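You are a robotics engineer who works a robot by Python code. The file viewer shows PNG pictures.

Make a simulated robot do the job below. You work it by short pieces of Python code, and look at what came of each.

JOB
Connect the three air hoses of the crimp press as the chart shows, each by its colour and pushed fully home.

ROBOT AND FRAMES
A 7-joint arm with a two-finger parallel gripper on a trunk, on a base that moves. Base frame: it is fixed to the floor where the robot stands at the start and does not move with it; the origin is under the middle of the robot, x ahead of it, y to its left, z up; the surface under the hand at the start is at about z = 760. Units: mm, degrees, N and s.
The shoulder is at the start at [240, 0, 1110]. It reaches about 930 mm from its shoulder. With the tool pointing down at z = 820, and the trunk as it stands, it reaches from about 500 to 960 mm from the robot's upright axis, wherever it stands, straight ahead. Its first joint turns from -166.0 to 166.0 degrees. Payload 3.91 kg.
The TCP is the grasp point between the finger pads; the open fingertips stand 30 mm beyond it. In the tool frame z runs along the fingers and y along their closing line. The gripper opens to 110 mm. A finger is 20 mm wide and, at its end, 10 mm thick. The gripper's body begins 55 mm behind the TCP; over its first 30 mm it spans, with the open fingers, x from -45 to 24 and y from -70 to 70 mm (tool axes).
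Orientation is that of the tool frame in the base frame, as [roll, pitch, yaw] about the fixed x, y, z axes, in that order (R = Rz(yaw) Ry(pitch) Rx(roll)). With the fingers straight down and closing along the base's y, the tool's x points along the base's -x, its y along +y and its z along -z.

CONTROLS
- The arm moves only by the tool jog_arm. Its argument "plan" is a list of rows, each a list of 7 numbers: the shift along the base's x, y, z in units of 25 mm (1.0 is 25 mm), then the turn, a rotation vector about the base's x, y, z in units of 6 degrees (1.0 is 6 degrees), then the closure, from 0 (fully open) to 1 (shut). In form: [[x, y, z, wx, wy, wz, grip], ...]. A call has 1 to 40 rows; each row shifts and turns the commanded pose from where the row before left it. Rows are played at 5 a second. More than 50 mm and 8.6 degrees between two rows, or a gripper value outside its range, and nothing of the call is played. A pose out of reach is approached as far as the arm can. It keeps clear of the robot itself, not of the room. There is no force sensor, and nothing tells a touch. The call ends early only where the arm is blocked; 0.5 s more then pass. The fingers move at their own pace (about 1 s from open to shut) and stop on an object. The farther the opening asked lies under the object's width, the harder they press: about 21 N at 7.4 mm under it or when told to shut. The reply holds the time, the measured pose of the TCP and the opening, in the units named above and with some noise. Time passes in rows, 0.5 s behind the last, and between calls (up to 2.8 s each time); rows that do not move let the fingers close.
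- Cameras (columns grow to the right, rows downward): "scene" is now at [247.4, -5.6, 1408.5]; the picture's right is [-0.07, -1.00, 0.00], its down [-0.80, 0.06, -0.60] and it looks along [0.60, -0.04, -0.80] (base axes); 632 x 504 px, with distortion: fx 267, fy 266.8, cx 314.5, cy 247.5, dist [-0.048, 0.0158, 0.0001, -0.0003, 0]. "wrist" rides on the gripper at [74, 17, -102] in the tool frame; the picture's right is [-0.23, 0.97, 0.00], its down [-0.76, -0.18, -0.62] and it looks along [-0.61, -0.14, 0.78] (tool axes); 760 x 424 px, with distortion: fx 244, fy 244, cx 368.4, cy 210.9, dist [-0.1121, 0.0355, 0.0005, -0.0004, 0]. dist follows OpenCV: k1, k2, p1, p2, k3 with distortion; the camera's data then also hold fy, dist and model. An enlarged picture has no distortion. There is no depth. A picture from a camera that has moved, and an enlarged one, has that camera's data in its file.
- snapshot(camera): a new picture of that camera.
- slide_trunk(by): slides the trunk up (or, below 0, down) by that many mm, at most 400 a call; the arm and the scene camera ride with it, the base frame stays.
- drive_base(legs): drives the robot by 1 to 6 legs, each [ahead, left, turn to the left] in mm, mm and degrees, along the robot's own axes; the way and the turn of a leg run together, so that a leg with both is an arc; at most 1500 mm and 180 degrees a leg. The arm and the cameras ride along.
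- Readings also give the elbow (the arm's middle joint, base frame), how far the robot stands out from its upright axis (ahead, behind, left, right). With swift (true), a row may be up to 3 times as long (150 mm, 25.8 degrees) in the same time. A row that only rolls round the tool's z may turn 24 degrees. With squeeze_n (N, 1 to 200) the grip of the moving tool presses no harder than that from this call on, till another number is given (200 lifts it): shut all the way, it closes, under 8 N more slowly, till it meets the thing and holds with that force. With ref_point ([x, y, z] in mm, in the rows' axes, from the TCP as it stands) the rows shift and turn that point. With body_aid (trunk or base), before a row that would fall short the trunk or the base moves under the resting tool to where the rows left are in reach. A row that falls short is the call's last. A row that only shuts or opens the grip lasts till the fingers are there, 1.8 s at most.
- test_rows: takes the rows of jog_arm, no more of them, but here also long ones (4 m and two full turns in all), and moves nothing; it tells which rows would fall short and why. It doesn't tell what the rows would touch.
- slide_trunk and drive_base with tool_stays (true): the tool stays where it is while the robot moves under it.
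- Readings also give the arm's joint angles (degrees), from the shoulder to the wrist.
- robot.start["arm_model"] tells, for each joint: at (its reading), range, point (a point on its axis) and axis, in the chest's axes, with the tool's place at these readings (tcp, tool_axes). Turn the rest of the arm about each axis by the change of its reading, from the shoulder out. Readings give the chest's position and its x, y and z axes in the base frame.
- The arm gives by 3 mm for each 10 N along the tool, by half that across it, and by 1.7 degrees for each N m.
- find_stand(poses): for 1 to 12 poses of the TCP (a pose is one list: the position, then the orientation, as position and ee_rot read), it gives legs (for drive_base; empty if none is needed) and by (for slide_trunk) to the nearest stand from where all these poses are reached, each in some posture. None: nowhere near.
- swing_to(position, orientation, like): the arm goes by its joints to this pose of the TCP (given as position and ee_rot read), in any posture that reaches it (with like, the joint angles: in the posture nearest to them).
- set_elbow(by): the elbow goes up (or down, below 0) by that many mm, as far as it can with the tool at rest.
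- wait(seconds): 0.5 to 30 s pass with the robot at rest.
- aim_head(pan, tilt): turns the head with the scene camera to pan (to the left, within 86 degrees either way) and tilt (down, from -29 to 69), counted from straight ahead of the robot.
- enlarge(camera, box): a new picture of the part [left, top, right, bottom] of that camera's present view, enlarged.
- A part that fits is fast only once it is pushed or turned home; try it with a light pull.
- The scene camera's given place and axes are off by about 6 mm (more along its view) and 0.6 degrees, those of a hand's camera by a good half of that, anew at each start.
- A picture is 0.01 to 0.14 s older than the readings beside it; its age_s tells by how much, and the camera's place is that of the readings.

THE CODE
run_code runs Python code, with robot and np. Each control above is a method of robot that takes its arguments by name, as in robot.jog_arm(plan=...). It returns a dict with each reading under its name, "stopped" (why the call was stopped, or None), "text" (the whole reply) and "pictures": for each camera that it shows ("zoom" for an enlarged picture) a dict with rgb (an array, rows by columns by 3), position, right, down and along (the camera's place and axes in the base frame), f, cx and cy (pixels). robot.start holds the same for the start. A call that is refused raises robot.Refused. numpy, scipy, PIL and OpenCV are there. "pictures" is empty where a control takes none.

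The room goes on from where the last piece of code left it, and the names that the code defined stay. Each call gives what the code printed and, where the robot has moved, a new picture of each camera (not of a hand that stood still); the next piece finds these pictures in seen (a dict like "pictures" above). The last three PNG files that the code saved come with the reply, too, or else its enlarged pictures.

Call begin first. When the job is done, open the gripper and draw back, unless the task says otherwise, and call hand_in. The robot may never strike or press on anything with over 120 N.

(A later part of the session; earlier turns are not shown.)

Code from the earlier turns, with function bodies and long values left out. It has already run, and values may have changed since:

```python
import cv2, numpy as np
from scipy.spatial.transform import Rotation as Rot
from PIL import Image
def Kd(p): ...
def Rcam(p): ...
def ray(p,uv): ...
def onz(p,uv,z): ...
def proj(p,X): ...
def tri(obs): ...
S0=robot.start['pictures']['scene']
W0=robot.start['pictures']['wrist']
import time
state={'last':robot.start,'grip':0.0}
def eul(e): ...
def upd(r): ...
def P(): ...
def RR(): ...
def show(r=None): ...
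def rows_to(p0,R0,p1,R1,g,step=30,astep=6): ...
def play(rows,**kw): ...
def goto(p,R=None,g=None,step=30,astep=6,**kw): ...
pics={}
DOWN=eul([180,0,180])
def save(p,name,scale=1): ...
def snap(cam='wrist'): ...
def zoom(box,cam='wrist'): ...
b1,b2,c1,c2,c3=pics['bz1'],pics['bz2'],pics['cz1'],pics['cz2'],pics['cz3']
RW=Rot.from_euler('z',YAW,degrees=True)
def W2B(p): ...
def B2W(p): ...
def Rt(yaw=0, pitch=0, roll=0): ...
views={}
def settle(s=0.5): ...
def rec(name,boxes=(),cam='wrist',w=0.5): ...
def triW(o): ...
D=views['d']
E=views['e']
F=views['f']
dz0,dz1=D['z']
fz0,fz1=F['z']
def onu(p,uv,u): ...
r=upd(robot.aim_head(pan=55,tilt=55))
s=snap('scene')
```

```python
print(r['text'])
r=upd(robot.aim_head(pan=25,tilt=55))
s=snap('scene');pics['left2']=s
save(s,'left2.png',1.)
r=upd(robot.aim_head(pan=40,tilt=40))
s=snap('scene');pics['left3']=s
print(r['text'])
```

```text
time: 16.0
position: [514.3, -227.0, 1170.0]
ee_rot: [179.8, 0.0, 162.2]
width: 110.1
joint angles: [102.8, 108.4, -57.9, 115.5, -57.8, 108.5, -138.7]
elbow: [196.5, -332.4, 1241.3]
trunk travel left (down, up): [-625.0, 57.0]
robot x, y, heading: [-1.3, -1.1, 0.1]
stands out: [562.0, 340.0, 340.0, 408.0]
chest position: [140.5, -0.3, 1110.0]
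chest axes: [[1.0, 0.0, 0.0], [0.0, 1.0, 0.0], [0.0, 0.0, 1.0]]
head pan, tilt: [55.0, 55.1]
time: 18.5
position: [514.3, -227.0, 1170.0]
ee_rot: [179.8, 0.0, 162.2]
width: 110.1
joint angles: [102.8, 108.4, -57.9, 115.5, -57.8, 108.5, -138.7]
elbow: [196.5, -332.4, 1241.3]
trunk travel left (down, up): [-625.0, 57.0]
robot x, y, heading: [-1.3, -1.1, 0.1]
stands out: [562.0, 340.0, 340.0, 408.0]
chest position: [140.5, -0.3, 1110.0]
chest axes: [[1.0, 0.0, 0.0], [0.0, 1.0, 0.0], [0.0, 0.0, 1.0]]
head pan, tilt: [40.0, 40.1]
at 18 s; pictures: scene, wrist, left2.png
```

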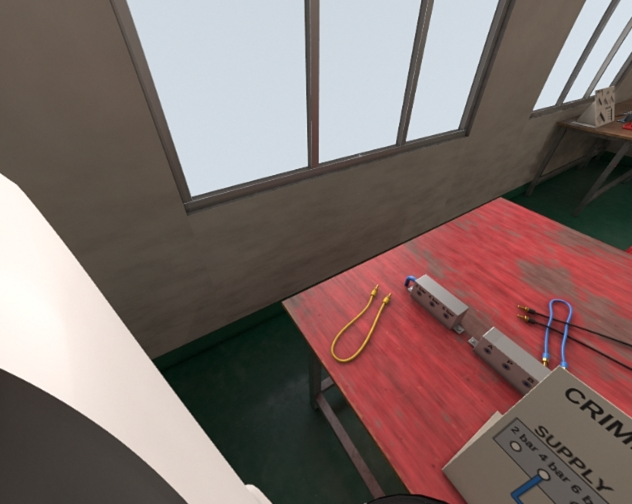

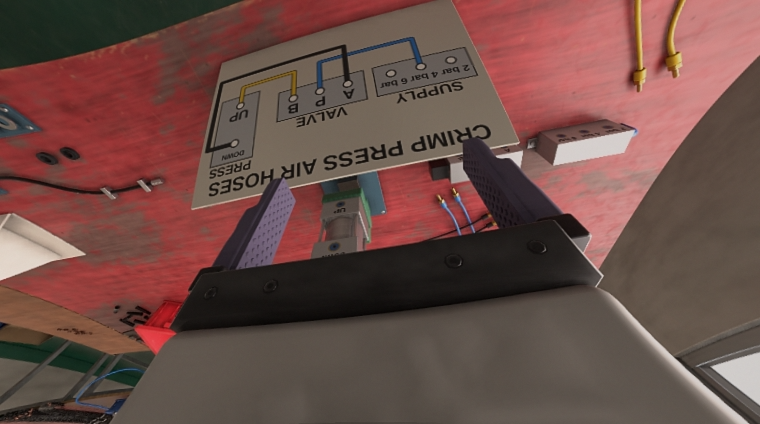

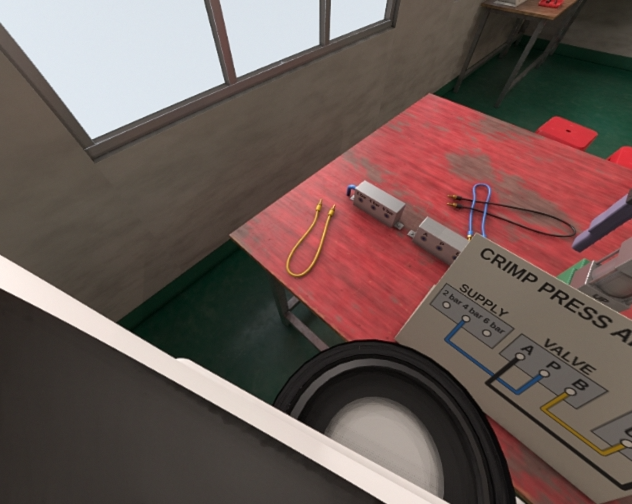

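```python
s=pics['left3']
for uv in [(160,370),(230,335),(280,312)]: print('wall foot',B2W(onz(s,uv,0)))
print('leg foot',B2W(onz(s,(317,408),0)))
for uv in [(281,302),(501,197),(395,498)]: print('table',B2W(onz(s,uv,760)))
AM=robot.start['arm_model']
q0=np.array(AM['at']);AP=np.array(AM['point']);AX=np.array(AM['axis']);AX/=np.linalg.norm(AX,axis=1)[:,None]
TCP0=np.array(AM['tcp']);TA=np.array(AM['tool_axes']).T;RNG=np.array(AM['range'])
def fk(q):
    R=np.eye(3);t=np.zeros(3);pts=[];axs=[]
    for i in range(7):
        p=R@AP[i]+t;a=R@AX[i];pts.append(p);axs.append(a)
        Ri=Rot.from_rotvec(a*np.radians(q[i]-q0[i])).as_matrix()
        t=Ri@(t-p)+p;R=Ri@R
    return R@TCP0+t,R@TA,np.array(pts),np.array(axs)
L=state['last']
p,Rm,pts,axs=fk(L['joint angles']);print(p+L['chest position'],L['position'],pts[3]+L['chest position'],L['elbow'])
print(fk([0,0,0,0,0,0,0]))
print(fk([0,90,0,0,0,0,0]))
```

```text
wall foot [-151.7 1134.6    0. ]
wall foot [ 247.7 1142.6    0. ]
wall foot [ 579.5 1134.2    0. ]
leg foot [474.7 525.5   0. ]
table [402.4 631.1 760. ]
table [1664.   629.8  760. ]
table [372.8 104.8 760. ]
[ 514.8 -227.8 1169.1] [514.3, -227.0, 1170.0] [ 195.2 -334.3 1241.5] [196.5, -332.4, 1241.3]
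(array([ 100.1,   -0.1, -925.1]), array([[-1., -0.,  0.],
       [-0.,  1., -0.],
       [-0., -0., -1.]]), array([[ 100. ,    0. ,  100. ],
       [ 100. ,    0. ,    0. ],
       [ 100. ,   -0. , -108. ],
       [ 135.3,   -0. , -360.1],
       [ 100. ,   -0. , -475.3],
       [ 100.1,   -0. , -720.1],
       [ 100.1,   -0. , -790.1]]), array([[ 0.,  0., -1.],
       [-0., -1.,  0.],
       [ 0., -0., -1.],
       [ 0., -1.,  0.],
       [ 0., -0., -1.],
       [-0., -1., -0.],
       [ 0., -0., -1.]]))
(array([1025.1,   -0.2,    0.1]), array([[ 0.,  0.,  1.],
       [-0.,  1., -0.],
       [-1., -0.,  0.]]), array([[100. ,   0. , 100. ],
       [100. ,   0. ,   0. ],
       [208. ,  -0. ,   0. ],
       [460.1,  -0. ,  35.3],
       [575.3,  -0. ,   0. ],
       [820.1,  -0.1,   0.1],
       [890.1,  -0.1,   0.1]]), array([[ 0.,  0., -1.],
       [-0., -1.,  0.],
       [ 1., -0.,  0.],
       [-0., -1.,  0.],
       [ 1., -0.,  0.],
       [-0., -1.,  0.],
       [ 1., -0.,  0.]]))
at 18 s; pictures: none, as the robot has not moved
```

```python
def jac(q):
    p,Rm,pts,axs=fk(q)
    J=np.zeros((6,7))
    for i in range(7):
        J[:3,i]=np.cross(axs[i],p-pts[i]);J[3:,i]=axs[i]*200
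    return p,Rm,J
def ik(pc,Rc,qi,it=100):
    q=np.array(qi,float)
    for _ in range(it):
        p,Rm,J=jac(q)
        e=np.r_[pc-p,Rot.from_matrix(Rc@Rm.T).as_rotvec()*200]
        if np.linalg.norm(e)<0.05: return q,True
        dq=np.degrees(J.T@np.linalg.solve(J@J.T+25*np.eye(6),e))
        m=np.abs(dq).max()
        if m>10: dq*=10/m
        q=np.clip(q+dq,RNG[:,0],RNG[:,1])
    return q,False
def boxd(X,lo,hi):
    d=np.maximum(np.maximum(np.array(lo)-X,X-np.array(hi)),0);return np.linalg.norm(d,axis=1)
def chartd(X):
    a=np.array([470,762.]);b=np.array([622,1024.]);ab=b-a
    Y=X[:,[0,2]];t=np.clip((Y-a)@ab/(ab@ab),0,1);d2=np.linalg.norm(Y-a-t[:,None]*ab,axis=1)
    dv=np.maximum(np.maximum(-323-X[:,1],X[:,1]-100),0)
    return np.hypot(d2,dv)
OBS={'chart':chartd,'press':lambda X:np.minimum(boxd(X,[746,-195,870],[822,-118,1043]),boxd(X,[744,-203,760],[890,-110,872])),
     'valve':lambda X:boxd(X,[747,40,760],[797,219,832]),'supply':lambda X:boxd(X,[747,289,760],[797,470,832]),'table':lambda X:boxd(X,[400,-2000,700],[1664,631,760])}
def boxpts(lo,hi,n=6):
    g=np.meshgrid(*[np.linspace(l,h,n) for l,h in zip(lo,hi)]);return np.stack([a.ravel() for a in g],1)
BODY=boxpts([-45,-70,-85],[24,70,-55],9);BODY2=boxpts([-45,-70,-120],[35,70,-85],7)
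CAMB=np.array([74,17,-102])+boxpts([-32,-23,-28],[32,23,4],5)@np.array([[-0.23,0.97,0],[-0.76,-0.18,-0.62],[-0.61,-0.14,0.78]])
def handpts(w=20):
    return {'body':np.r_[BODY,BODY2],'cam':CAMB,'fing':np.r_[boxpts([-10,w/2,-55],[10,w/2+12,30],5),boxpts([-10,-w/2-12,-55],[10,-w/2,30],5)]}
def clear(q,cp,cR,w=20):
    p,Rm,pts,axs=fk(q)
    T=lambda X:B2W(np.atleast_2d(X)@cR.T+cp)
    seg=lambda a,b:np.linspace(a,b,15)
    parts={'upper':(T(seg(pts[1],pts[3])),58),'fore':(T(seg(pts[3],pts[5])),55),'wrist':(T(seg(pts[5],p-Rm[:,2]*120)),52)}
    for k,v in handpts(w).items(): parts[k]=(T(v@Rm.T+p),0)
    out={}
    for k,(X,r) in parts.items():
        ds={o:float(f(X).min()-r) for o,f in OBS.items()};o=min(ds,key=ds.get);out[k]=(o,round(ds[o]))
    return out
def stand(u,v,z=1110,h=0):
    cR=(RW*Rot.from_euler('z',h,degrees=True)).as_matrix();return W2B([u,v,0])+cR@np.array([141,0,0])+[0,0,z],cR
def tcp_for(plugW,R,off=22): return W2B(plugW)-R.apply([0,0,off])
rng=np.random.default_rng(0)
def sols(p,R,cp,cR,n=40):
    out=[]
    for _ in range(n):
        qi=rng.uniform(RNG[:,0],RNG[:,1]);qi[1]=rng.uniform(40,124);qi[0]=rng.uniform(-90,90)
        q,ok=ik(cR.T@(p-cp),cR.T@R.as_matrix(),qi,60)
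        if ok: out.append(q)
    return out
for (u,v,z) in [(20,300,1160),(20,400,1160)]:
    cp,cR=stand(u,v,z)
    R=Rt(0,0,-80);p=tcp_for([712,-156,898],R)
    ss=sols(p,R,cp,cR)
    print(u,v,z)
    res=[]
    for q in ss:
        c=clear(q,cp,cR);res.append((min(c['fore'][1],c['upper'][1]),q,B2W(cR@fk(q)[2][3]+cp),c))
    for r_ in sorted(res,key=lambda a:-a[0])[:14]: print(r_[0],r_[1],r_[2],r_[3] if r_ is res[0] else '')
    print(res[0][3])
```

```text
20 300 1160
41 [ -22.2   69.   103.2   91.2   16.8   16.1 -172. ] [ 582.7  394.2 1023.8] 
41 [-24.   57.8  92.8  91.2  54.4  22.8 160.1] [553.  391.2 966.9] 
41 [-23.3  63.8  98.4  91.2  37.3  18.5 172. ] [569.6 394.8 996.7] 
41 [ -22.2   69.2  103.3   91.2 -164.   -16.     8.7] [ 583.1  394.1 1024.8] 
41 [ -22.2   69.2  103.3   91.2 -164.   -16.     8.7] [ 583.1  394.1 1024.8] 
41 [-23.4  63.3  97.9  91.2  39.1  18.8 170.7] [568.1 394.7 993.9] 
38 [-22.8  44.9  79.3  91.2  77.   34.7 149. ] [512.9 368.4 909.5] 
37 [ -18.1   80.9  114.4   91.2  -36.2   18.3 -129.5] [ 606.8  378.9 1088.6] 
17 [  -2.9  101.1  140.    91.2  -84.3   40.8 -104.1] [ 620.2  295.2 1203.1] 
15 [ -2.5  24.9  39.6  91.2 -79.7 -57.6 -31.8] [438.3 285.4 845. ] 
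12 [  2.1 104.7 147.   91.2  89.6 -46.8  76.3] [ 615.8  267.7 1223. ] 
12 [  2.1 104.7 147.   91.2  89.6 -46.8  76.3] [ 615.8  267.7 1223. ] 
12 [  2.1 104.7 147.   91.2  89.6 -46.8  76.3] [ 615.8  267.7 1223. ] 
8 [  6.4  22.6  27.2  91.2 -76.  -61.7 -30.7] [425.3 265.5 839.6] 
{'upper': ('chart', 179), 'fore': ('chart', -36), 'wrist': ('valve', 53), 'body': ('press', 26), 'cam': ('chart', 26), 'fing': ('press', 22)}
20 400 1160
44 [ -5.9  55.   81.6  78.3  63.   22.5 154.6] [560.9 395.7 957.7] 
44 [ -6.4  60.7  88.9  78.3  47.1  17.8 164.1] [577.2 400.1 984.3] 
44 [  -5.9   68.2   98.    78.3   14.8   13.8 -172. ] [ 595.3  399.5 1021.7] 
43 [ -5.4  53.   78.9  78.3  67.5  24.3 152.5] [554.7 393.2 948.8] 
43 [ -4.6  50.3  75.   78.3  72.8  26.9 150.3] [545.8 388.9 937.1] 
43 [  -5.1   72.2  102.7   78.3   -7.    13.5 -154.7] [ 603.2  396.2 1042.6] 
43 [ -5.5  53.3  79.3  78.3  66.9  24.  152.7] [555.5 393.5 950. ] 
42 [ -4.7  73.9 104.7  78.3 164.  -13.9  32.4] [ 606.   394.1 1051.4] 
42 [  -3.8   48.2   71.8   78.3 -103.5  -29.   -30.9] [538.6 385.  928.5] 
42 [ -4.7  73.9 104.7  78.3 164.  -13.9  32.4] [ 606.   394.1 1051.4] 
39 [ -0.4  42.5  61.8  78.3 -94.3 -35.1 -32.7] [517.  370.7 906. ] 
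36 [  -0.1   85.1  118.9   78.3  -61.    21.7 -116.3] [ 618.4  369.9 1112.6] 
30 [ 10.2  34.3  40.5  78.3 -81.8 -45.6 -32.2] [478.7 337.6 877.8] 
24 [ 18.8  31.2  26.4  78.3 -75.8 -51.1 -30.7] [458.3 316.1 868.6] 
{'upper': ('table', 45), 'fore': ('chart', 2), 'wrist': ('valve', 53), 'body': ('press', 26), 'cam': ('chart', 26), 'fing': ('press', 22)}
at 18 s; pictures: none, as the robot has not moved
```

```python
upd(robot.aim_head(pan=-10,tilt=50))
r=upd(robot.slide_trunk(by=45));show()
r=upd(robot.drive_base(legs=[[0,0,-17.9],[0,400,0],[35,0,0]]));print(r['text'])
print(B2W([r['robot x, y, heading'][0],r['robot x, y, heading'][1],0]))
```

```text
t 21.2 pos [514.0, -227.0, 1213.2] rot [179.8, -0.1, 162.2] w 110.1 q [103.1, 108.7, -58.1, 115.7, -57.6, 108.1, -138.9] elb [195.3, -333.3, 1290.2] stop None
time: 26.7
position: [576.9, 0.7, 1213.3]
ee_rot: [179.9, -0.1, 144.3]
width: 110.1
joint angles: [103.1, 108.8, -58.1, 115.6, -57.6, 108.1, -139.0]
elbow: [237.6, -3.5, 1289.8]
trunk travel left (down, up): [-671.0, 12.0]
robot x, y, heading: [155.7, 371.4, -17.6]
stands out: [562.0, 340.0, 340.0, 407.0]
chest position: [291.4, 331.0, 1155.3]
chest axes: [[0.9514, -0.3078, -0.0009], [0.3078, 0.9514, 0.0001], [0.0008, -0.0004, 1.0]]
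head pan, tilt: [-10.0, 50.0]
[ 34.7 401.2   0. ]
at 27 s; pictures: scene, wrist
```

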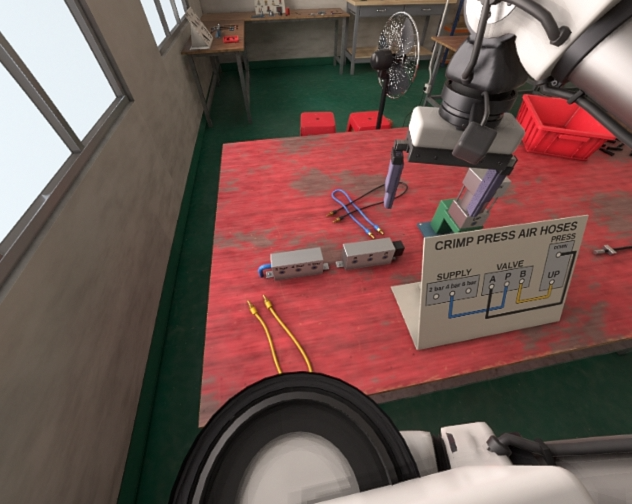

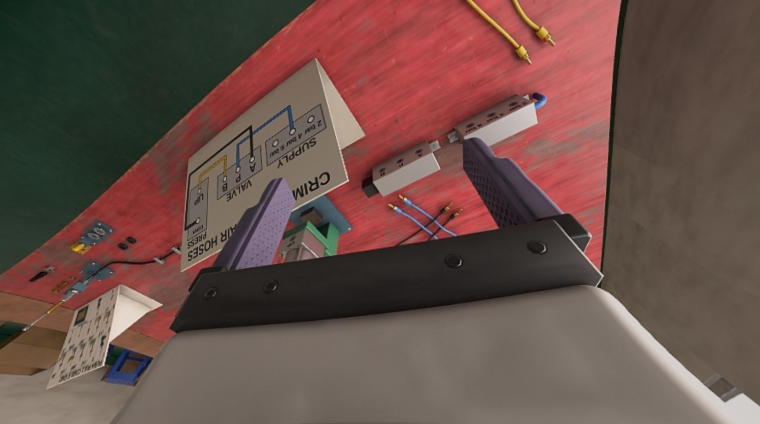

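```python
def chest():
    L=state['last'];return np.array(L['chest position'],float),np.array(L['chest axes'],float).T
def Q(): return np.array(state['last']['joint angles'],float)
def showW():
    L=state['last'];cp,cR=chest()
    print('t',L['time'],'W',B2W(P()),'rotW',(RW.inv()*RR()*DOWN.inv()).as_euler('yxz',degrees=True),'w',L['width'],'q',Q(),'elbW',B2W(L['elbow']),'chz',cp[2],L['stopped'] or '')
def clr(w=None):
    cp,cR=chest();return clear(Q(),cp,cR,w or state['last']['width'])
def sim(path,w=20,verbose=True):
    # path: list of (p,R) in base frame
    cp,cR=chest();q=Q();p0,R0=P(),RR();worst={};okall=True
    for p1,R1 in path:
        rv=(R1*R0.inv()).as_rotvec();n=int(max(2,np.linalg.norm(p1-p0)/20,np.degrees(np.linalg.norm(rv))/5))
        for s in np.linspace(0,1,n+1)[1:]:
            q,ok=ik(cR.T@(p0+s*(p1-p0)-cp),cR.T@(Rot.from_rotvec(rv*s)*R0).as_matrix(),q,30);okall&=ok
            for k,v in clear(q,cp,cR,w).items():
                if k not in worst or v[1]<worst[k][1]: worst[k]=v
        p0,R0=p1,R1
    if verbose: print('sim ok',okall,worst,'q',q)
    return okall,worst,q
tgt=W2B([660,380,1120])
sim([(W2B([660,380,1213]),Rt()),(tgt,Rt())],110)
goto(W2B([660,380,1213]),Rt());goto(tgt,Rt());settle();showW()
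cp,cR=chest()
for q in sorted(sols(tgt,Rt(),cp,cR,40),key=lambda q:q[2]): print(q,B2W(cR@fk(q)[2][3]+cp))
```

```text
sim ok True {'upper': ('chart', 293), 'fore': ('chart', 278), 'wrist': ('chart', 278), 'body': ('chart', 248), 'cam': ('chart', 330), 'fing': ('chart', 176)} q [  70.   114.5  -75.4  120.2  -61.8   89.4 -126.9]
t 30.5 W [ 661.4  379.9 1121.8] rotW [-0.1  0.4 -0.2] w 110.1 q [  68.7  110.6  -73.7  119.9  -64.1   92.7 -125.1] elbW [ 424.4  103.4 1290.7] chz 1156.3 
[ 72.5 124.  -80.  120.4 124.2 -80.8  48. ] [ 398.3  133.1 1362.7]
[ 69.6 112.7 -74.7 120.4 117.1 -90.8  53.9] [ 422.7  107.8 1303.7]
[  63.3   95.5  -65.8  120.4  -72.3  107.7 -119.1] [ 465.5   99.4 1205.5]
[  59.9   88.7  -61.5  120.4  104.2 -115.    63.2] [ 483.9  107.6 1164.9]
[  59.9   88.7  -61.5  120.4  -75.8  115.  -116.8] [ 483.8  107.6 1165. ]
[  59.9   88.7  -61.5  120.4  -75.8  115.  -116.8] [ 483.8  107.6 1165. ]
[  59.9   88.7  -61.5  120.4  -75.8  115.  -116.8] [ 483.8  107.6 1165. ]
[-52.9  88.7  61.5 120.4  75.8 115.  109.6] [ 519.7  672.7 1165. ]
[-52.9  88.7  61.5 120.4  75.8 115.  109.6] [ 519.7  672.7 1165. ]
[-52.9  88.7  61.5 120.4  75.8 115.  109.6] [ 519.7  672.7 1165. ]
[ -52.9   88.7   61.5  120.4 -104.2 -115.   -70.4] [ 519.8  672.7 1164.9]
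[ -52.9   88.7   61.5  120.4 -104.2 -115.   -70.4] [ 519.8  672.7 1164.9]
[ -52.9   88.7   61.5  120.4 -104.2 -115.   -70.4] [ 519.8  672.7 1164.9]
[ -52.9   88.7   61.5  120.4 -104.2 -115.   -70.4] [ 519.8  672.7 1164.9]
[ -52.9   88.7   61.5  120.4 -104.2 -115.   -70.4] [ 519.8  672.7 1164.9]
[-54.9  92.6  64.  120.4  73.8 110.8 110.8] [ 510.   679.5 1188.1]
[-55.6  94.   64.9 120.4  73.1 109.3 111.3] [ 506.4  681.4 1196.5]
[-56.5  95.8  65.9 120.4  72.1 107.4 111.9] [ 501.8  683.4 1207.1]
[ -57.9   99.2   67.9  120.4 -109.6 -103.9  -66.9] [ 493.2  685.8 1227.1]
[ -58.4  100.3   68.5  120.4 -110.2 -102.8  -66.4] [ 490.4  686.3 1233.4]
[-63.4 115.3  76.  120.4  61.3  88.4 120.1] [ 452.5  676.4 1318.1]
[ -65.3  123.2   79.7  120.4 -123.6  -81.5  -55.7] [ 433.6  660.2 1358.7]
[-65.5 124.   80.  120.4  55.8  80.8 124.7] [ 431.6  658.2 1362.8]
[-65.5 124.   80.  120.4  55.8  80.8 124.7] [ 431.6  658.2 1362.8]
[ -65.5  124.    80.   120.4 -124.2  -80.8  -55.2] [ 431.6  658.2 1362.8]
[ -65.5  124.    80.   120.4 -124.2  -80.8  -55.2] [ 431.6  658.2 1362.8]
at 30 s; pictures: scene, wrist
```

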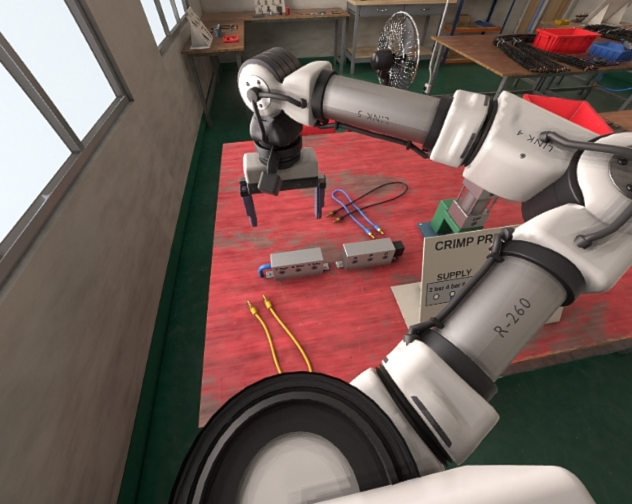

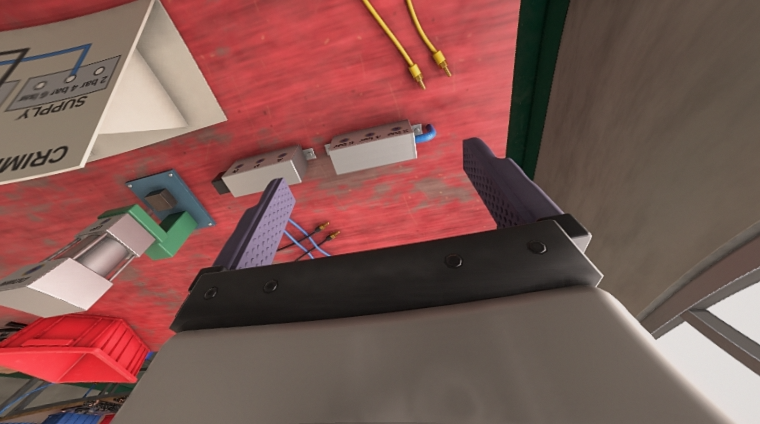

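```python
def ee(R): return [float(a) for a in R.as_euler('xyz',degrees=True)]
def swing(p,R,like):
    return upd(robot.swing_to(position=[float(a) for a in p],orientation=ee(R),like=[float(a) for a in like]))
try:
    r=swing(W2B([680,400,1120]),Rt(),[-60,105,70,118,-112,-98,-65]);print(r['text'])
except robot.Refused as e: print('refused',e)
showW()
```

```text
refused it found no way there; nothing moved
t 30.5 W [ 661.4  379.9 1121.8] rotW [-0.1  0.4 -0.2] w 110.1 q [  68.7  110.6  -73.7  119.9  -64.1   92.7 -125.1] elbW [ 424.4  103.4 1290.7] chz 1156.3
at 30 s; pictures: scene, wrist
```

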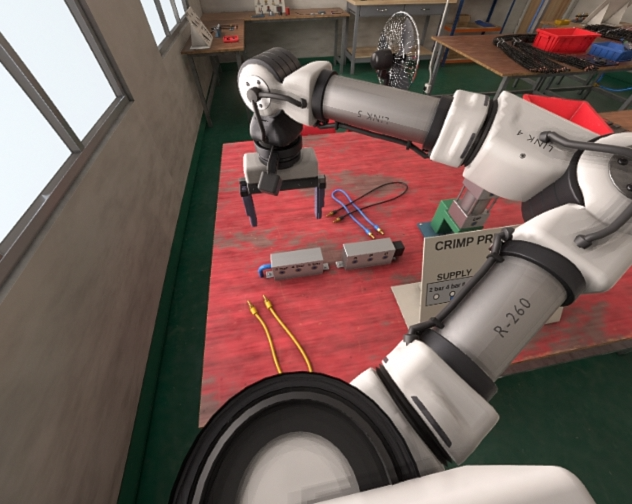

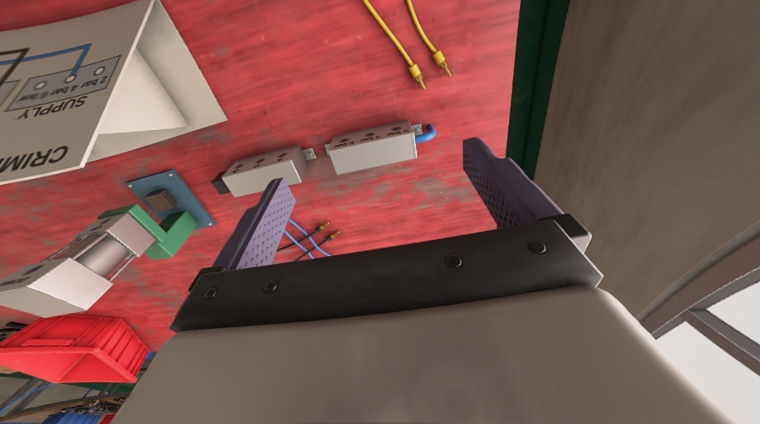

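```python
tgt=W2B([900,420,1000])
sim([(tgt,Rt())],110)
goto(tgt,Rt());settle();showW()
cp,cR=chest()
q=Q();qm=q*np.array([-1,1,-1,1,-1,1,-1])
ql,ok=ik(cR.T@(tgt-cp),cR.T@Rt().as_matrix(),qm);print(ql,ok)
print(np.array([B2W(cR@fk(q+(ql-q)*s)[0]+cp) for s in np.linspace(0,1,7)]))
```

```text
sim ok True {'upper': ('chart', 174), 'fore': ('chart', 177), 'wrist': ('supply', 254), 'body': ('supply', 237), 'cam': ('supply', 253), 'fing': ('supply', 165)} q [  34.2   99.4  -95.4   71.7  -79.4   87.9 -143.3]
t 33.4 W [ 899.6  419.7 1000.2] rotW [ 0.3 -0.2 -0.2] w 110.1 q [  33.9   99.   -94.8   71.2  -79.9   88.7 -143.1] elbW [ 591.4  236.7 1208.2] chz 1156.3 
[-37.4  98.9  94.7  71.7  80.1  88.4 146.1] True
[[ 900.6  420.7 1000.9]
 [ 797.9  666.4 1255.1]
 [ 609.3  652.  1521.6]
 [ 520.7  411.3 1635.6]
 [ 622.4  175.9 1521.8]
 [ 811.   171.  1255.3]
 [ 899.9  420.  1000. ]]
at 33 s; pictures: scene, wrist
```

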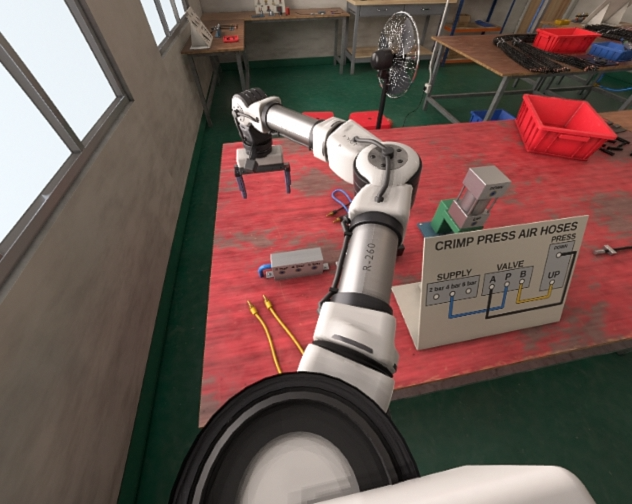

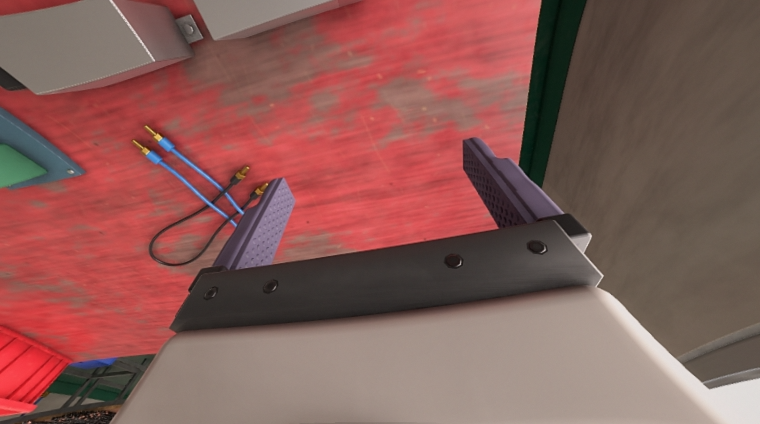

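```python
def swingq(q):
    cp,cR=chest();p,Rm,_,_=fk(q);p=cR@p+cp;R=Rot.from_matrix(cR@Rm)
    try: r=swing(p,R,q);showW();return True
    except robot.Refused as e: print('refused',e,B2W(p));return False
seq=[[18,95,-95,38,-80,40,-143],[12,88,-45,35,-40,30,-70],[0,82,0,35,0,25,0],[-12,88,45,35,40,30,70],[-18,95,95,38,80,40,143],list(ql)]
cp,cR=chest();qq=Q()
for q in seq:
    q=np.array(q,float)
    print(B2W(cR@fk(q)[0]+cp),min(min(v[1] for v in clear(qq+(q-qq)*s,cp,cR,110).values()) for s in np.linspace(0,1,6)));qq=q
for q in seq:
    if not swingq(q): break
```

```text
[1127.3  474.5 1065.3] 167
[1108.6  547.6 1350.7] 219
[1101.6  402.4 1434.9] 234
[1108.   257.6 1350.7] 268
[1127.   330.3 1065.4] 247
[ 899.9  420.  1000. ] 166
t 35.1 W [1127.   474.1 1065.7] rotW [-43.1  30.6  -6.1] w 110.1 q [  17.6   93.3  -91.4   37.1  -83.1   40.9 -143.8] elbW [ 627.9  327.5 1180. ] chz 1160.5 
t 37.2 W [1108.   546.9 1354.3] rotW [ 109.3   -8.5 -131.3] w 110.1 q [ 12.   86.9 -44.   35.7 -41.5  30.1 -69.6] elbW [ 635.1  349.8 1172.1] chz 1166.9 
t 39.4 W [1100.1  400.8 1446. ] rotW [-142.     0.    -0.2] w 110.1 q [ 0.1 81.9  0.  34.8 -0.1 25.3  0.2] elbW [ 635.3  400.9 1154.3] chz 1170.5 
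t 41.5 W [1106.2  256.9 1365.1] rotW [109.2   8.  131.1] w 110.1 q [-11.5  87.8  43.1  34.7  42.9  30.7  69.1] elbW [ 634.7  451.7 1181.4] chz 1170.5 
t 43.6 W [1125.1  328.8 1080.3] rotW [-43.1 -30.2   6.1] w 110.1 q [-18.2  94.6  93.3  38.5  82.3  40.6 142.5] elbW [ 628.4  480.  1196.5] chz 1170.5 
t 45.4 W [ 898.1  417.8 1015.1] rotW [-0.1 -0.1 -0.1] w 110.1 q [-37.3  99.9  95.3  71.7  79.   88.1 146.2] elbW [ 579.2  590.  1224. ] chz 1166.5
at 45 s; pictures: scene, wrist
```

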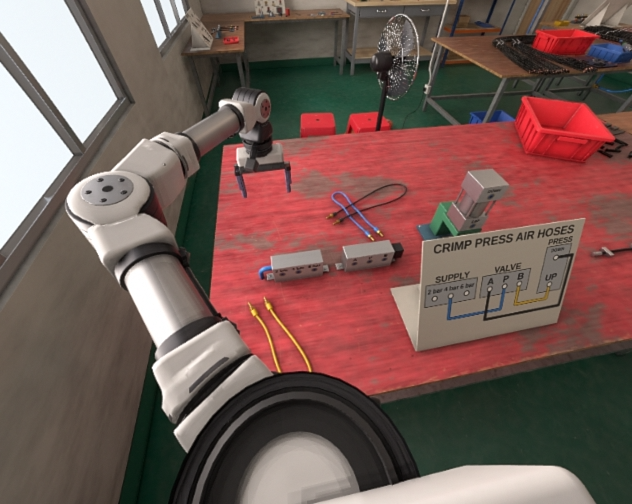

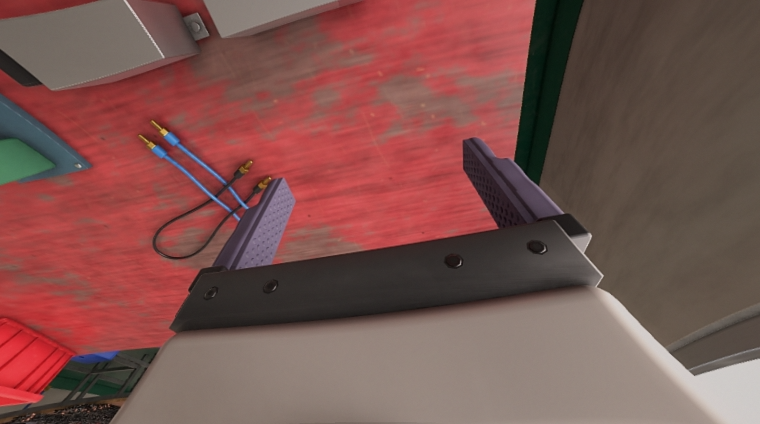

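```python
def mv(pW,R=None,g=None,step=30,astep=6,check=True,minc=8,fix=0,w=None,**kw):
    R=RR() if R is None else R;p=W2B(pW)
    if check:
        ok,worst,q=sim([(p,R)],w or state['last']['width'],False)
        bad={k:v for k,v in worst.items() if v[1]<minc}
        if bad or not ok: raise RuntimeError(f'unsafe {ok} {bad} {q}')
    r=goto(p,R,g,step,astep,**kw)
    if r['stopped']: raise RuntimeError('stopped')
    for _ in range(fix):
        settle();r=goto(p,R)
    return r
mv([690,330,1000],Rt());mv([690,330,870],Rt());
PORT={'2':[748,413,799],'4':[748,365,799],'6':[748,317,799],'A':[747,193,800],'P':[747,145,800],'B':[747,97,800],'UP':[747,-156,898],'DOWN':[747,-157,1008]}
PORT={k:np.array(v,float) for k,v in PORT.items()}
d=rec('k1');showW()
def zoom_at(full,XW,half=20,cam='wrist',minw=None):
    uv=proj(full,W2B(XW))[0];dist=np.linalg.norm(W2B(XW)-full['position'])
    H,Wd=full['rgb'].shape[:2]
    h=max(half*full['f']/dist,H/12);w=h*Wd/H
    b=[max(0,uv[0]-w),max(0,uv[1]-h),min(Wd,uv[0]+w),min(H,uv[1]+h)]
    return zoom(b,cam)
def rectify(z,XW,half=16,res=10):
    g=np.arange(-half*res,half*res+1)/res
    vv,zz=np.meshgrid(-g,-g)
    X=np.stack([np.zeros(vv.size),vv.ravel(),zz.ravel()],1)+XW
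    uv=proj(z,W2B(X)).reshape(len(g),len(g),2).astype(np.float32)
    return cv2.remap(z['rgb'],uv[...,0],uv[...,1],cv2.INTER_LINEAR)
t0=time.time()
ims=[]
for k in ['2','4','6']:
    z=zoom_at(d['full'],PORT[k]);ims.append(rectify(z,PORT[k]))
print(time.time()-t0)
Image.fromarray(np.hstack(ims)).save('x.png')
save(z,'y.png')
```

```text
t 49.4 W [687.4 330.9 871.2] rotW [-0.1  0.  -0. ] w 110.1 q [-48.   94.7 105.7 119.   93.5  74.1 109.1] elbW [ 544.4  647.4 1175.3] chz 1159.0 
4.6933369636535645
at 49 s; pictures: scene, wrist, x.png, y.png
```

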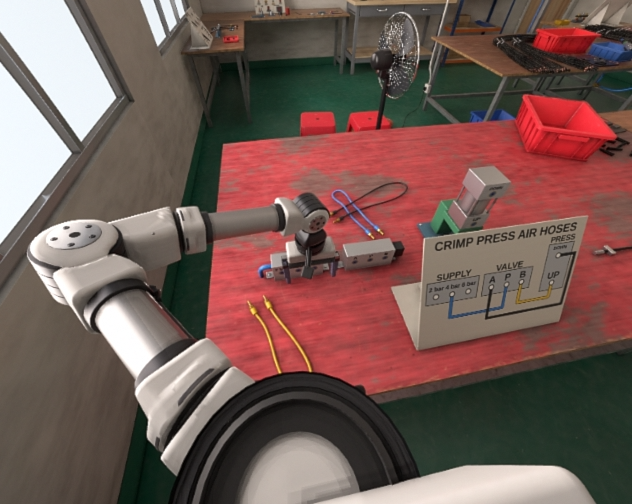

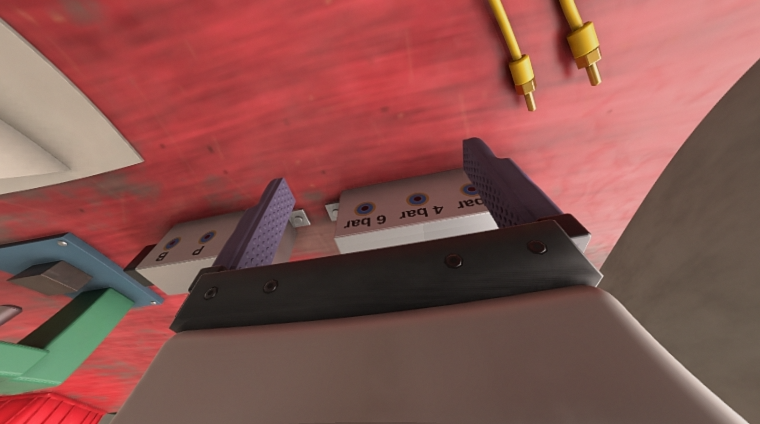

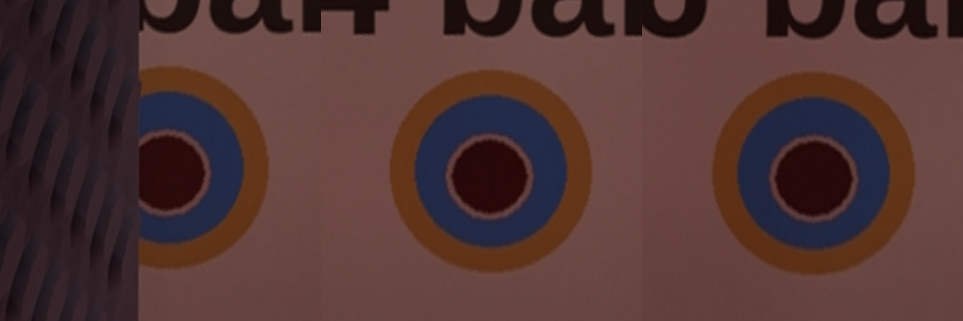

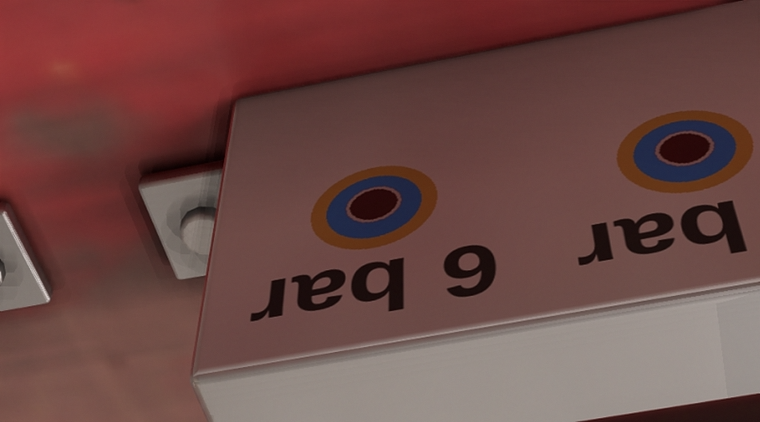

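```python
from scipy.optimize import least_squares
def ring(z,XW,half=18,res=10):
    im=rectify(z,XW,half,res).astype(float)
    s=cv2.GaussianBlur((im[...,2]-im[...,0])/(im.sum(2)+20),(0,0),1.0)
    hi=np.percentile(s,95);m=(s>max(0.04,hi*0.4)).astype(np.uint8)
    cs,_=cv2.findContours(m,cv2.RETR_EXTERNAL,cv2.CHAIN_APPROX_NONE)
    best=None
    for c in cs:
        (x,y),r=cv2.minEnclosingCircle(c)
        if 6*res<r<9*res and cv2.contourArea(c)>0.8*np.pi*r*r: best=(x,y,r)
    if best is None: return None
    x,y,r=best
    from scipy.ndimage import map_coordinates
    for it in range(2):
        pts=[]
        for a in np.linspace(0,2*np.pi,72,endpoint=False):
            rr=np.linspace(r-1.5*res,r+1.5*res,61)
            pr=map_coordinates(s,[y+rr*np.sin(a),x+rr*np.cos(a)],order=1)
            lv=(pr[:8].mean()+pr[-8:].mean())/2
            k=np.where((pr[:-1]>=lv)&(pr[1:]<lv))[0]
            if len(k)!=1: continue
            k=k[0];re=rr[k]+(rr[1]-rr[0])*(pr[k]-lv)/(pr[k]-pr[k+1]);pts.append([x+re*np.cos(a),y+re*np.sin(a)])
        pts=np.array(pts)
        if len(pts)<40: return None
        f=least_squares(lambda c:np.hypot(pts[:,0]-c[0],pts[:,1]-c[1])-c[2],[x,y,r],loss='soft_l1');x,y,r=f.x
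    err=np.sqrt(np.mean(f.fun**2))/res
    X=XW+np.array([0,half-x/res,half-y/res])
    return X,r/res,err
OBSV=[]
def see_ports(name,keys,d=None,verbose=True):
    d=d or views[name];out={}
    for k in keys:
        c=(W2B(PORT[k])-d['full']['position'])@Rcam(d['full'])
        if c[2]<20: continue
        uv=proj(d['full'],W2B(PORT[k]))[0]
        if not(15<uv[0]<745 and 10<uv[1]<320-uv[0]*0.16): continue
        z=zoom_at(d['full'],PORT[k]);f=ring(z,PORT[k])
        if f is None or f[2]>0.25: 
            if verbose: print('  ',k,'none' if f is None else f)
            continue
        cdir=(W2B(f[0])-z['position'])@Rcam(z);cdir/=np.linalg.norm(cdir)
        OBSV.append(dict(view=name,k=k,dir=cdir,pos=np.array(z['position'],float),Rc=Rcam(z),X=f[0],r=f[1]));out[k]=f[0]
        if verbose: print('  ',k,np.round(f[0],2).tolist(),round(f[1],2),round(f[2],3))
    return out
see_ports('k1','246APB')
poses={'k2':([690,270,860],Rt()),'k3':([690,310,860],Rt(35)),'k4':([680,330,860],Rt(-35)),'k5':([690,340,850],Rt(0,28)),'k6':([700,300,875],Rt(0,0,-35)),'k7':([700,340,880],Rt(0,0,25)),'k8':([715,330,950],Rt())}
for n,(p,R) in poses.items():
    mv(p,R);rec(n,w=1.0);showW();see_ports(n,'246APB')
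```

```text
2 none
   4 [748.0, 364.06, 797.92] 7.57 0.019
   6 [748.0, 315.89, 797.71] 7.58 0.017
   A none
   P [747.0, 144.13, 798.07] 7.56 0.019
   B [747.0, 95.86, 797.81] 7.57 0.016
t 51.4 W [691.  273.2 860.4] rotW [-0.1  0.  -0. ] w 110.1 q [-38.6  92.8 106.  115.1  94.3  74.4 103.2] elbW [ 578.2  599.8 1167.7] chz 1159.0 
   2 [748.0, 411.39, 797.11] 7.53 0.055
   4 none
   6 [748.0, 315.19, 796.22] 7.61 0.023
   A [747.0, 190.93, 796.45] 7.56 0.038
   P none
   B [747.0, 93.96, 795.6] 7.63 0.025
t 54.0 W [691.2 307.2 859.2] rotW [ 0.5 -0.  34.8] w 110.1 q [-44.3  93.1 105.5 117.1  94.   74.7  72.2] elbW [ 558.1  630.  1159.3] chz 1151.6 
   2 none
   4 [748.0, 365.58, 795.65] 7.68 0.032
   6 [748.0, 316.9, 795.13] 7.7 0.03
   A [747.0, 191.05, 795.11] 7.65 0.042
   P [747.0, 141.98, 794.55] 7.72 0.028
   B [747.0, 92.81, 793.99] 7.74 0.029
t 57.8 W [680.5 330.9 859.1] rotW [ -0.1   0.  -34.6] w 110.1 q [-47.5  96.2 107.5 120.3  93.6  71.8 142.2] elbW [ 543.4  640.4 1178.6] chz 1151.6 
   2 [748.0, 411.57, 800.47] 7.44 0.038
   4 (array([748. , 363.7, 800. ]), np.float64(7.39374324182955), np.float64(0.45043954043285445))
   6 [748.0, 316.13, 799.65] 7.52 0.017
t 60.9 W [689.3 339.8 851.9] rotW [-27.8   0.1  -0.4] w 110.1 q [-54.5  90.1 111.6 134.3 134.4  72.8  90. ] elbW [ 512.4  679.5 1137.8] chz 1149.1 
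   2 none
   4 [748.0, 363.05, 799.58] 7.55 0.017
   6 [748.0, 315.14, 799.4] 7.56 0.017
   A [747.0, 192.15, 799.63] 7.48 0.039
   P [747.0, 144.3, 799.49] 7.53 0.018
   B [747.0, 96.36, 799.26] 7.53 0.016
t 63.9 W [699.9 300.  873.2] rotW [ -0.2 -34.8   0.3] w 110.1 q [-61.8  80.1 100.9 116.9  82.3  56.6 130.2] elbW [ 474.8  699.3 1083.1] chz 1150.9 
   4 none
   6 [748.0, 315.1, 797.43] 7.55 0.02
   A [747.0, 192.63, 798.01] 7.46 0.039
   P [747.0, 144.76, 797.77] 7.51 0.02
   B [747.0, 96.87, 797.44] 7.51 0.028
t 67.5 W [699.3 339.3 882.1] rotW [ 0.3 25.1 -0.1] w 110.1 q [-32.  103.1 112.7 112.4  91.   88.9 101.9] elbW [ 593.4  563.8 1220.8] chz 1154.1 
   2 [748.0, 411.52, 799.41] 7.48 0.055
   4 [748.0, 363.67, 798.88] 7.55 0.028
   6 [748.0, 315.69, 798.39] 7.57 0.025
   A [747.0, 191.97, 798.59] 7.54 0.034
t 69.8 W [715.3 332.1 949. ] rotW [-0.1  0.1  0. ] w 110.1 q [-47.5 101.9  97.5 115.   82.2  78.5 114.1] elbW [ 542.8  641.2 1221.3] chz 1154.1 
   2 [748.0, 411.62, 796.78] 7.53 0.053
   4 [748.0, 363.3, 796.17] 7.59 0.034
   6 [748.0, 314.83, 795.71] 7.61 0.03
   A [747.0, 190.49, 796.3] 7.55 0.039
   P [747.0, 141.83, 795.74] 7.61 0.049
   B none
at 70 s; pictures: scene, wrist, 135_zoom.png, 136_zoom.png, 137_zoom.png
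```

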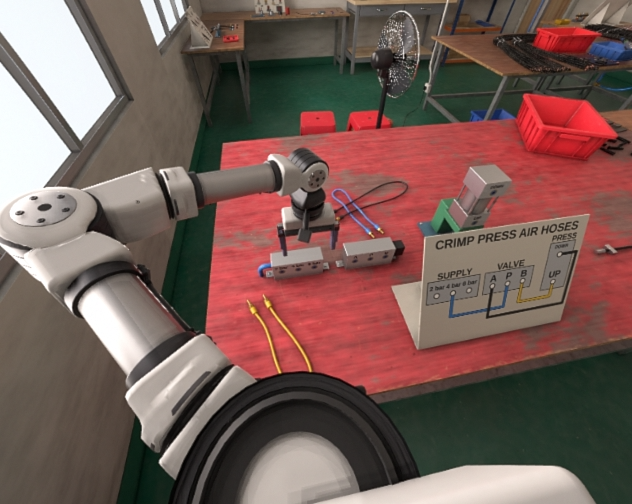

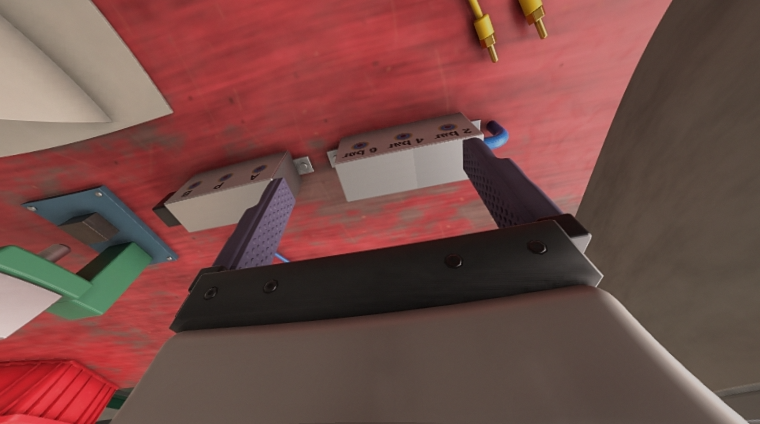

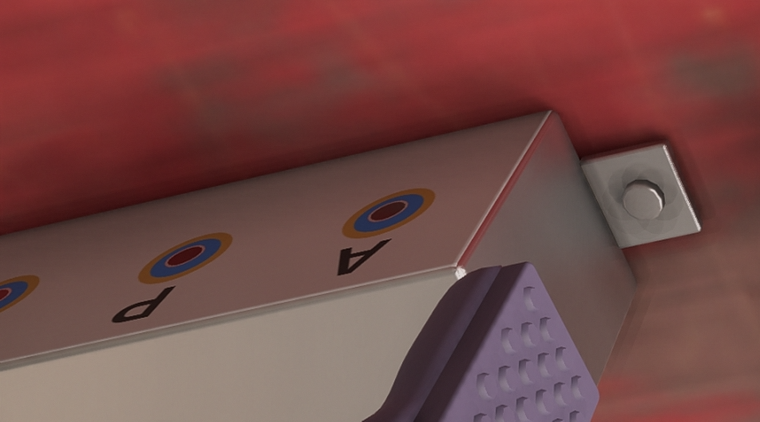

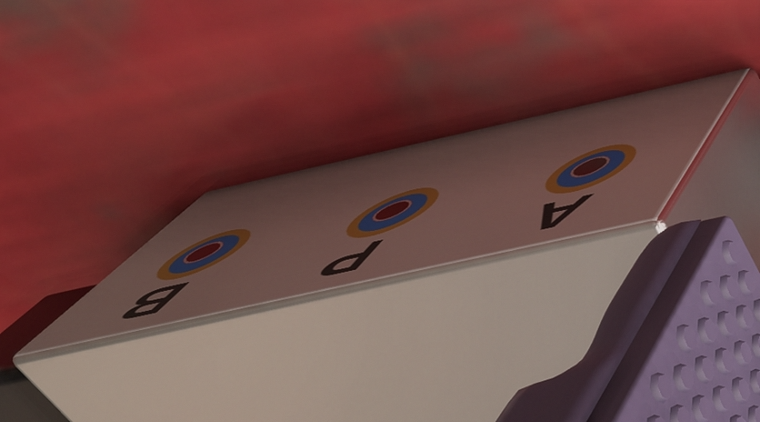

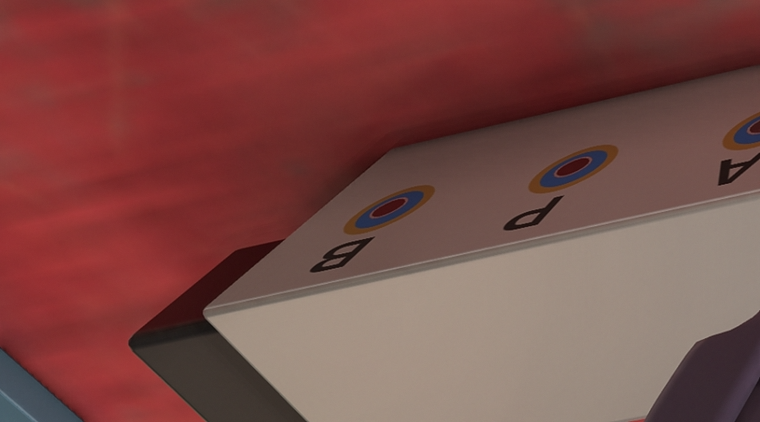

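```python
np.set_printoptions(precision=2,suppress=True,linewidth=170)
def bundle(obs,keys,extra=False):
    def res(x,raw=False):
        dt=x[:3];dR=Rot.from_rotvec(np.radians(x[3:6])).as_matrix();out=[]
        for o in obs:
            X=W2B(x[6+3*keys.index(o['k']):][:3])
            c=o['pos']+o['Rc']@dt;v=o['Rc']@dR@o['dir'];e=X-c;e=e-v*(e@v)
            out.append(B2W(e))
        if raw: return np.array(out)
        return np.r_[np.ravel(out),dt/3*0.3,x[3:6]/0.35*0.3]
    x0=np.r_[np.zeros(6),np.ravel([PORT[k] for k in keys])]
    f=least_squares(res,x0);return f.x,res(f.x,True)
keys=list('246APB')
x,rs=bundle(OBSV,keys)
print(x[:6]);print(x[6:].reshape(-1,3));print('rms',np.sqrt((rs**2).sum(1).mean()))
for o,r_ in zip(OBSV,rs): print(o['view'],o['k'],r_)
for n in ['k1','k2','k3','k4','k5','k6','k7','k8']:
    d=views[n];print(n,d['R'].inv().apply(d['full']['position']-d['pos']),(d['R'].inv()*Rot.from_matrix(Rcam(d['full']))).as_rotvec(degrees=True))
```

```text
[-3.26  1.34 -0.35  0.29  0.14  0.07]
[[747.86 409.68 797.57]
 [745.48 360.69 800.81]
 [746.26 313.18 799.47]
 [744.98 190.67 799.81]
 [744.85 143.58 799.89]
 [744.81  95.81 799.23]]
rms 0.6468937077625895
k1 4 [-0.03 -0.57 -0.07]
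k1 6 [-0.06 -0.36  0.02]
k1 P [-0.12 -0.2   0.13]
k1 B [-0.24 -0.12 -0.01]
k2 2 [-0.04  0.35  0.23]
k2 6 [0.52 0.97 0.56]
k2 A [0.84 0.67 0.26]
k2 B [1.05 0.41 0.32]
k3 4 [0.04 0.02 0.04]
k3 6 [ 0.18 -0.36  0.06]
k3 A [ 0.08 -0.14  0.14]
k3 P [0.37 0.09 0.2 ]
k3 B [0.3  0.08 0.13]
k4 2 [-0.57 -0.6  -0.51]
k4 6 [-0.3  -0.77  0.12]
k5 4 [-0.03  0.32 -0.03]
k5 6 [-0.2   0.49 -0.5 ]
k5 A [-0.24 -0.02 -0.34]
k5 P [-0.15 -0.03 -0.19]
k5 B [-0.42 -0.11 -0.39]
k6 6 [-0.78 -0.29 -0.51]
k6 A [-0.93 -0.5  -0.14]
k6 P [-0.68 -0.35  0.  ]
k6 B [-0.69 -0.27 -0.06]
k7 2 [-0.13 -0.01 -0.09]
k7 4 [-0.11  0.28  0.01]
k7 6 [0.1  0.05 0.06]
k7 A [-0.13 -0.34  0.14]
k8 2 [0.75 0.26 0.37]
k8 4 [ 0.13 -0.05  0.05]
k8 6 [0.54 0.28 0.19]
k8 A [ 0.37  0.33 -0.05]
k8 P [ 0.59  0.49 -0.16]
k1 [  72.47   19.53 -102.43] [-27.31 -34.52  98.71]
k2 [  72.47   16.27 -101.63] [-27.22 -34.39  98.86]
k3 [  72.75   18.73 -101.27] [-27.64 -34.6   98.74]
k4 [  73.94   17.83 -103.13] [-27.38 -34.41  98.94]
k5 [  73.37   16.96 -101.51] [-27.63 -34.62  98.69]
k6 [  71.87   18.06 -103.71] [-27.5  -34.43  98.7 ]
k7 [  71.66   17.89 -101.19] [-27.45 -34.62  98.77]
k8 [  72.91   16.52 -102.4 ] [-27.37 -34.41  98.93]
at 70 s; pictures: none, as the robot has not moved
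```

```python
CT0=np.array([72.7,17.7,-102.2]);CR0=Rot.from_rotvec([-27.42,-34.5,98.8],degrees=True)
obs2=[]
for o in OBSV:
    d=views[o['view']];o2=dict(o);o2['pos']=d['pos']+d['R'].apply(CT0);o2['Rc']=(d['R']*CR0).as_matrix();obs2.append(o2)
x2,rs2=bundle(obs2,keys);print(x2[:6]);print(x2[6:].reshape(-1,3));print('rms',np.sqrt((rs2**2).sum(1).mean()))
for i in range(6):
    r=settle();s=snap();cp,cR=chest();p,Rm,_,_=fk(Q())
    print(r['position'],r['ee_rot'],s['position'],r['chest position'],r['joint angles'],cR@p+cp)
for n in ['k1','k2','k3','k4','k5','k6','k7','k8']:
    d=views[n];L=d['rd'];cp=np.array(L['chest position']);cR=np.array(L['chest axes']).T;p,Rm,_,_=fk(np.array(L['joint angles']))
    print(n,B2W(cR@p+cp-d['pos']),B2W(d['full']['position']-d['pos']-d['R'].apply(CT0)),B2W(cp),L['robot x, y, heading'])
```

```text
[-1.07  2.2   1.29  0.17 -0.46 -0.16]
[[747.56 407.52 800.13]
 [746.88 359.81 801.26]
 [746.46 312.62 801.44]
 [745.92 190.67 801.58]
 [746.14 142.28 801.2 ]
 [744.71  96.71 802.32]]
rms 0.5932371890761559
[782.6, 97.5, 949.0] [179.9, 0.1, 162.2] [ 718.   135.4 1051.3] [289.4, 329.6, 1154.1] [-47.5, 101.9, 97.5, 115.0, 82.2, 78.5, 114.1] [781.58  95.54 950.52]
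[782.6, 97.5, 949.0] [179.9, 0.1, 162.2] [ 718.   135.4 1051.3] [289.4, 329.6, 1154.1] [-47.5, 101.9, 97.5, 115.0, 82.2, 78.5, 114.1] [781.58  95.54 950.52]
[782.6, 97.5, 949.0] [179.9, 0.1, 162.2] [ 718.   135.4 1051.3] [289.4, 329.6, 1154.1] [-47.5, 101.9, 97.5, 115.0, 82.2, 78.5, 114.1] [781.58  95.54 950.52]
[782.6, 97.5, 949.0] [179.9, 0.1, 162.2] [ 718.   135.4 1051.3] [289.4, 329.6, 1154.1] [-47.5, 101.9, 97.5, 115.0, 82.2, 78.5, 114.1] [781.58  95.54 950.52]
[782.6, 97.5, 949.0] [179.9, 0.1, 162.2] [ 718.   135.4 1051.3] [289.4, 329.6, 1154.1] [-47.5, 101.9, 97.5, 115.0, 82.2, 78.5, 114.1] [781.58  95.54 950.52]
[782.6, 97.5, 949.0] [179.9, 0.1, 162.2] [ 718.   135.4 1051.3] [289.4, 329.6, 1154.1] [-47.5, 101.9, 97.5, 115.0, 82.2, 78.5, 114.1] [781.58  95.54 950.52]
k1 [0.23 0.72 1.52] [0.23 1.83 0.23] [ 175.43  402.92 1159.  ] [155.9, 371.3, -17.6]
k2 [ 0.55 -1.82  1.74] [ 0.23 -1.43 -0.57] [ 175.52  402.95 1159.  ] [155.9, 371.3, -17.6]
k3 [-0.11 -0.45  0.52] [-0.64  0.81 -0.93] [ 175.65  402.88 1151.6 ] [155.9, 371.3, -17.6]
k4 [-0.52 -1.81  1.31] [-0.95  0.81  0.93] [ 175.65  402.88 1151.6 ] [155.9, 371.3, -17.6]
k5 [-0.08  0.22 -0.61] [-0.27 -0.74 -0.93] [ 175.21  403.27 1149.1 ] [155.9, 371.3, -17.6]
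k6 [-0.57  0.78  0.56] [0.81 1.16 1.03] [ 174.96  403.71 1150.9 ] [155.9, 371.3, -17.6]
k7 [-0.08 -0.39  0.87] [ 1.04  0.6  -0.84] [ 174.79  402.29 1154.1 ] [155.9, 371.3, -17.6]
k8 [-0.37 -2.18  1.52] [-0.22 -1.18  0.2 ] [ 174.79  402.29 1154.1 ] [155.9, 371.3, -17.6]
at 73 s; pictures: scene, wrist
```

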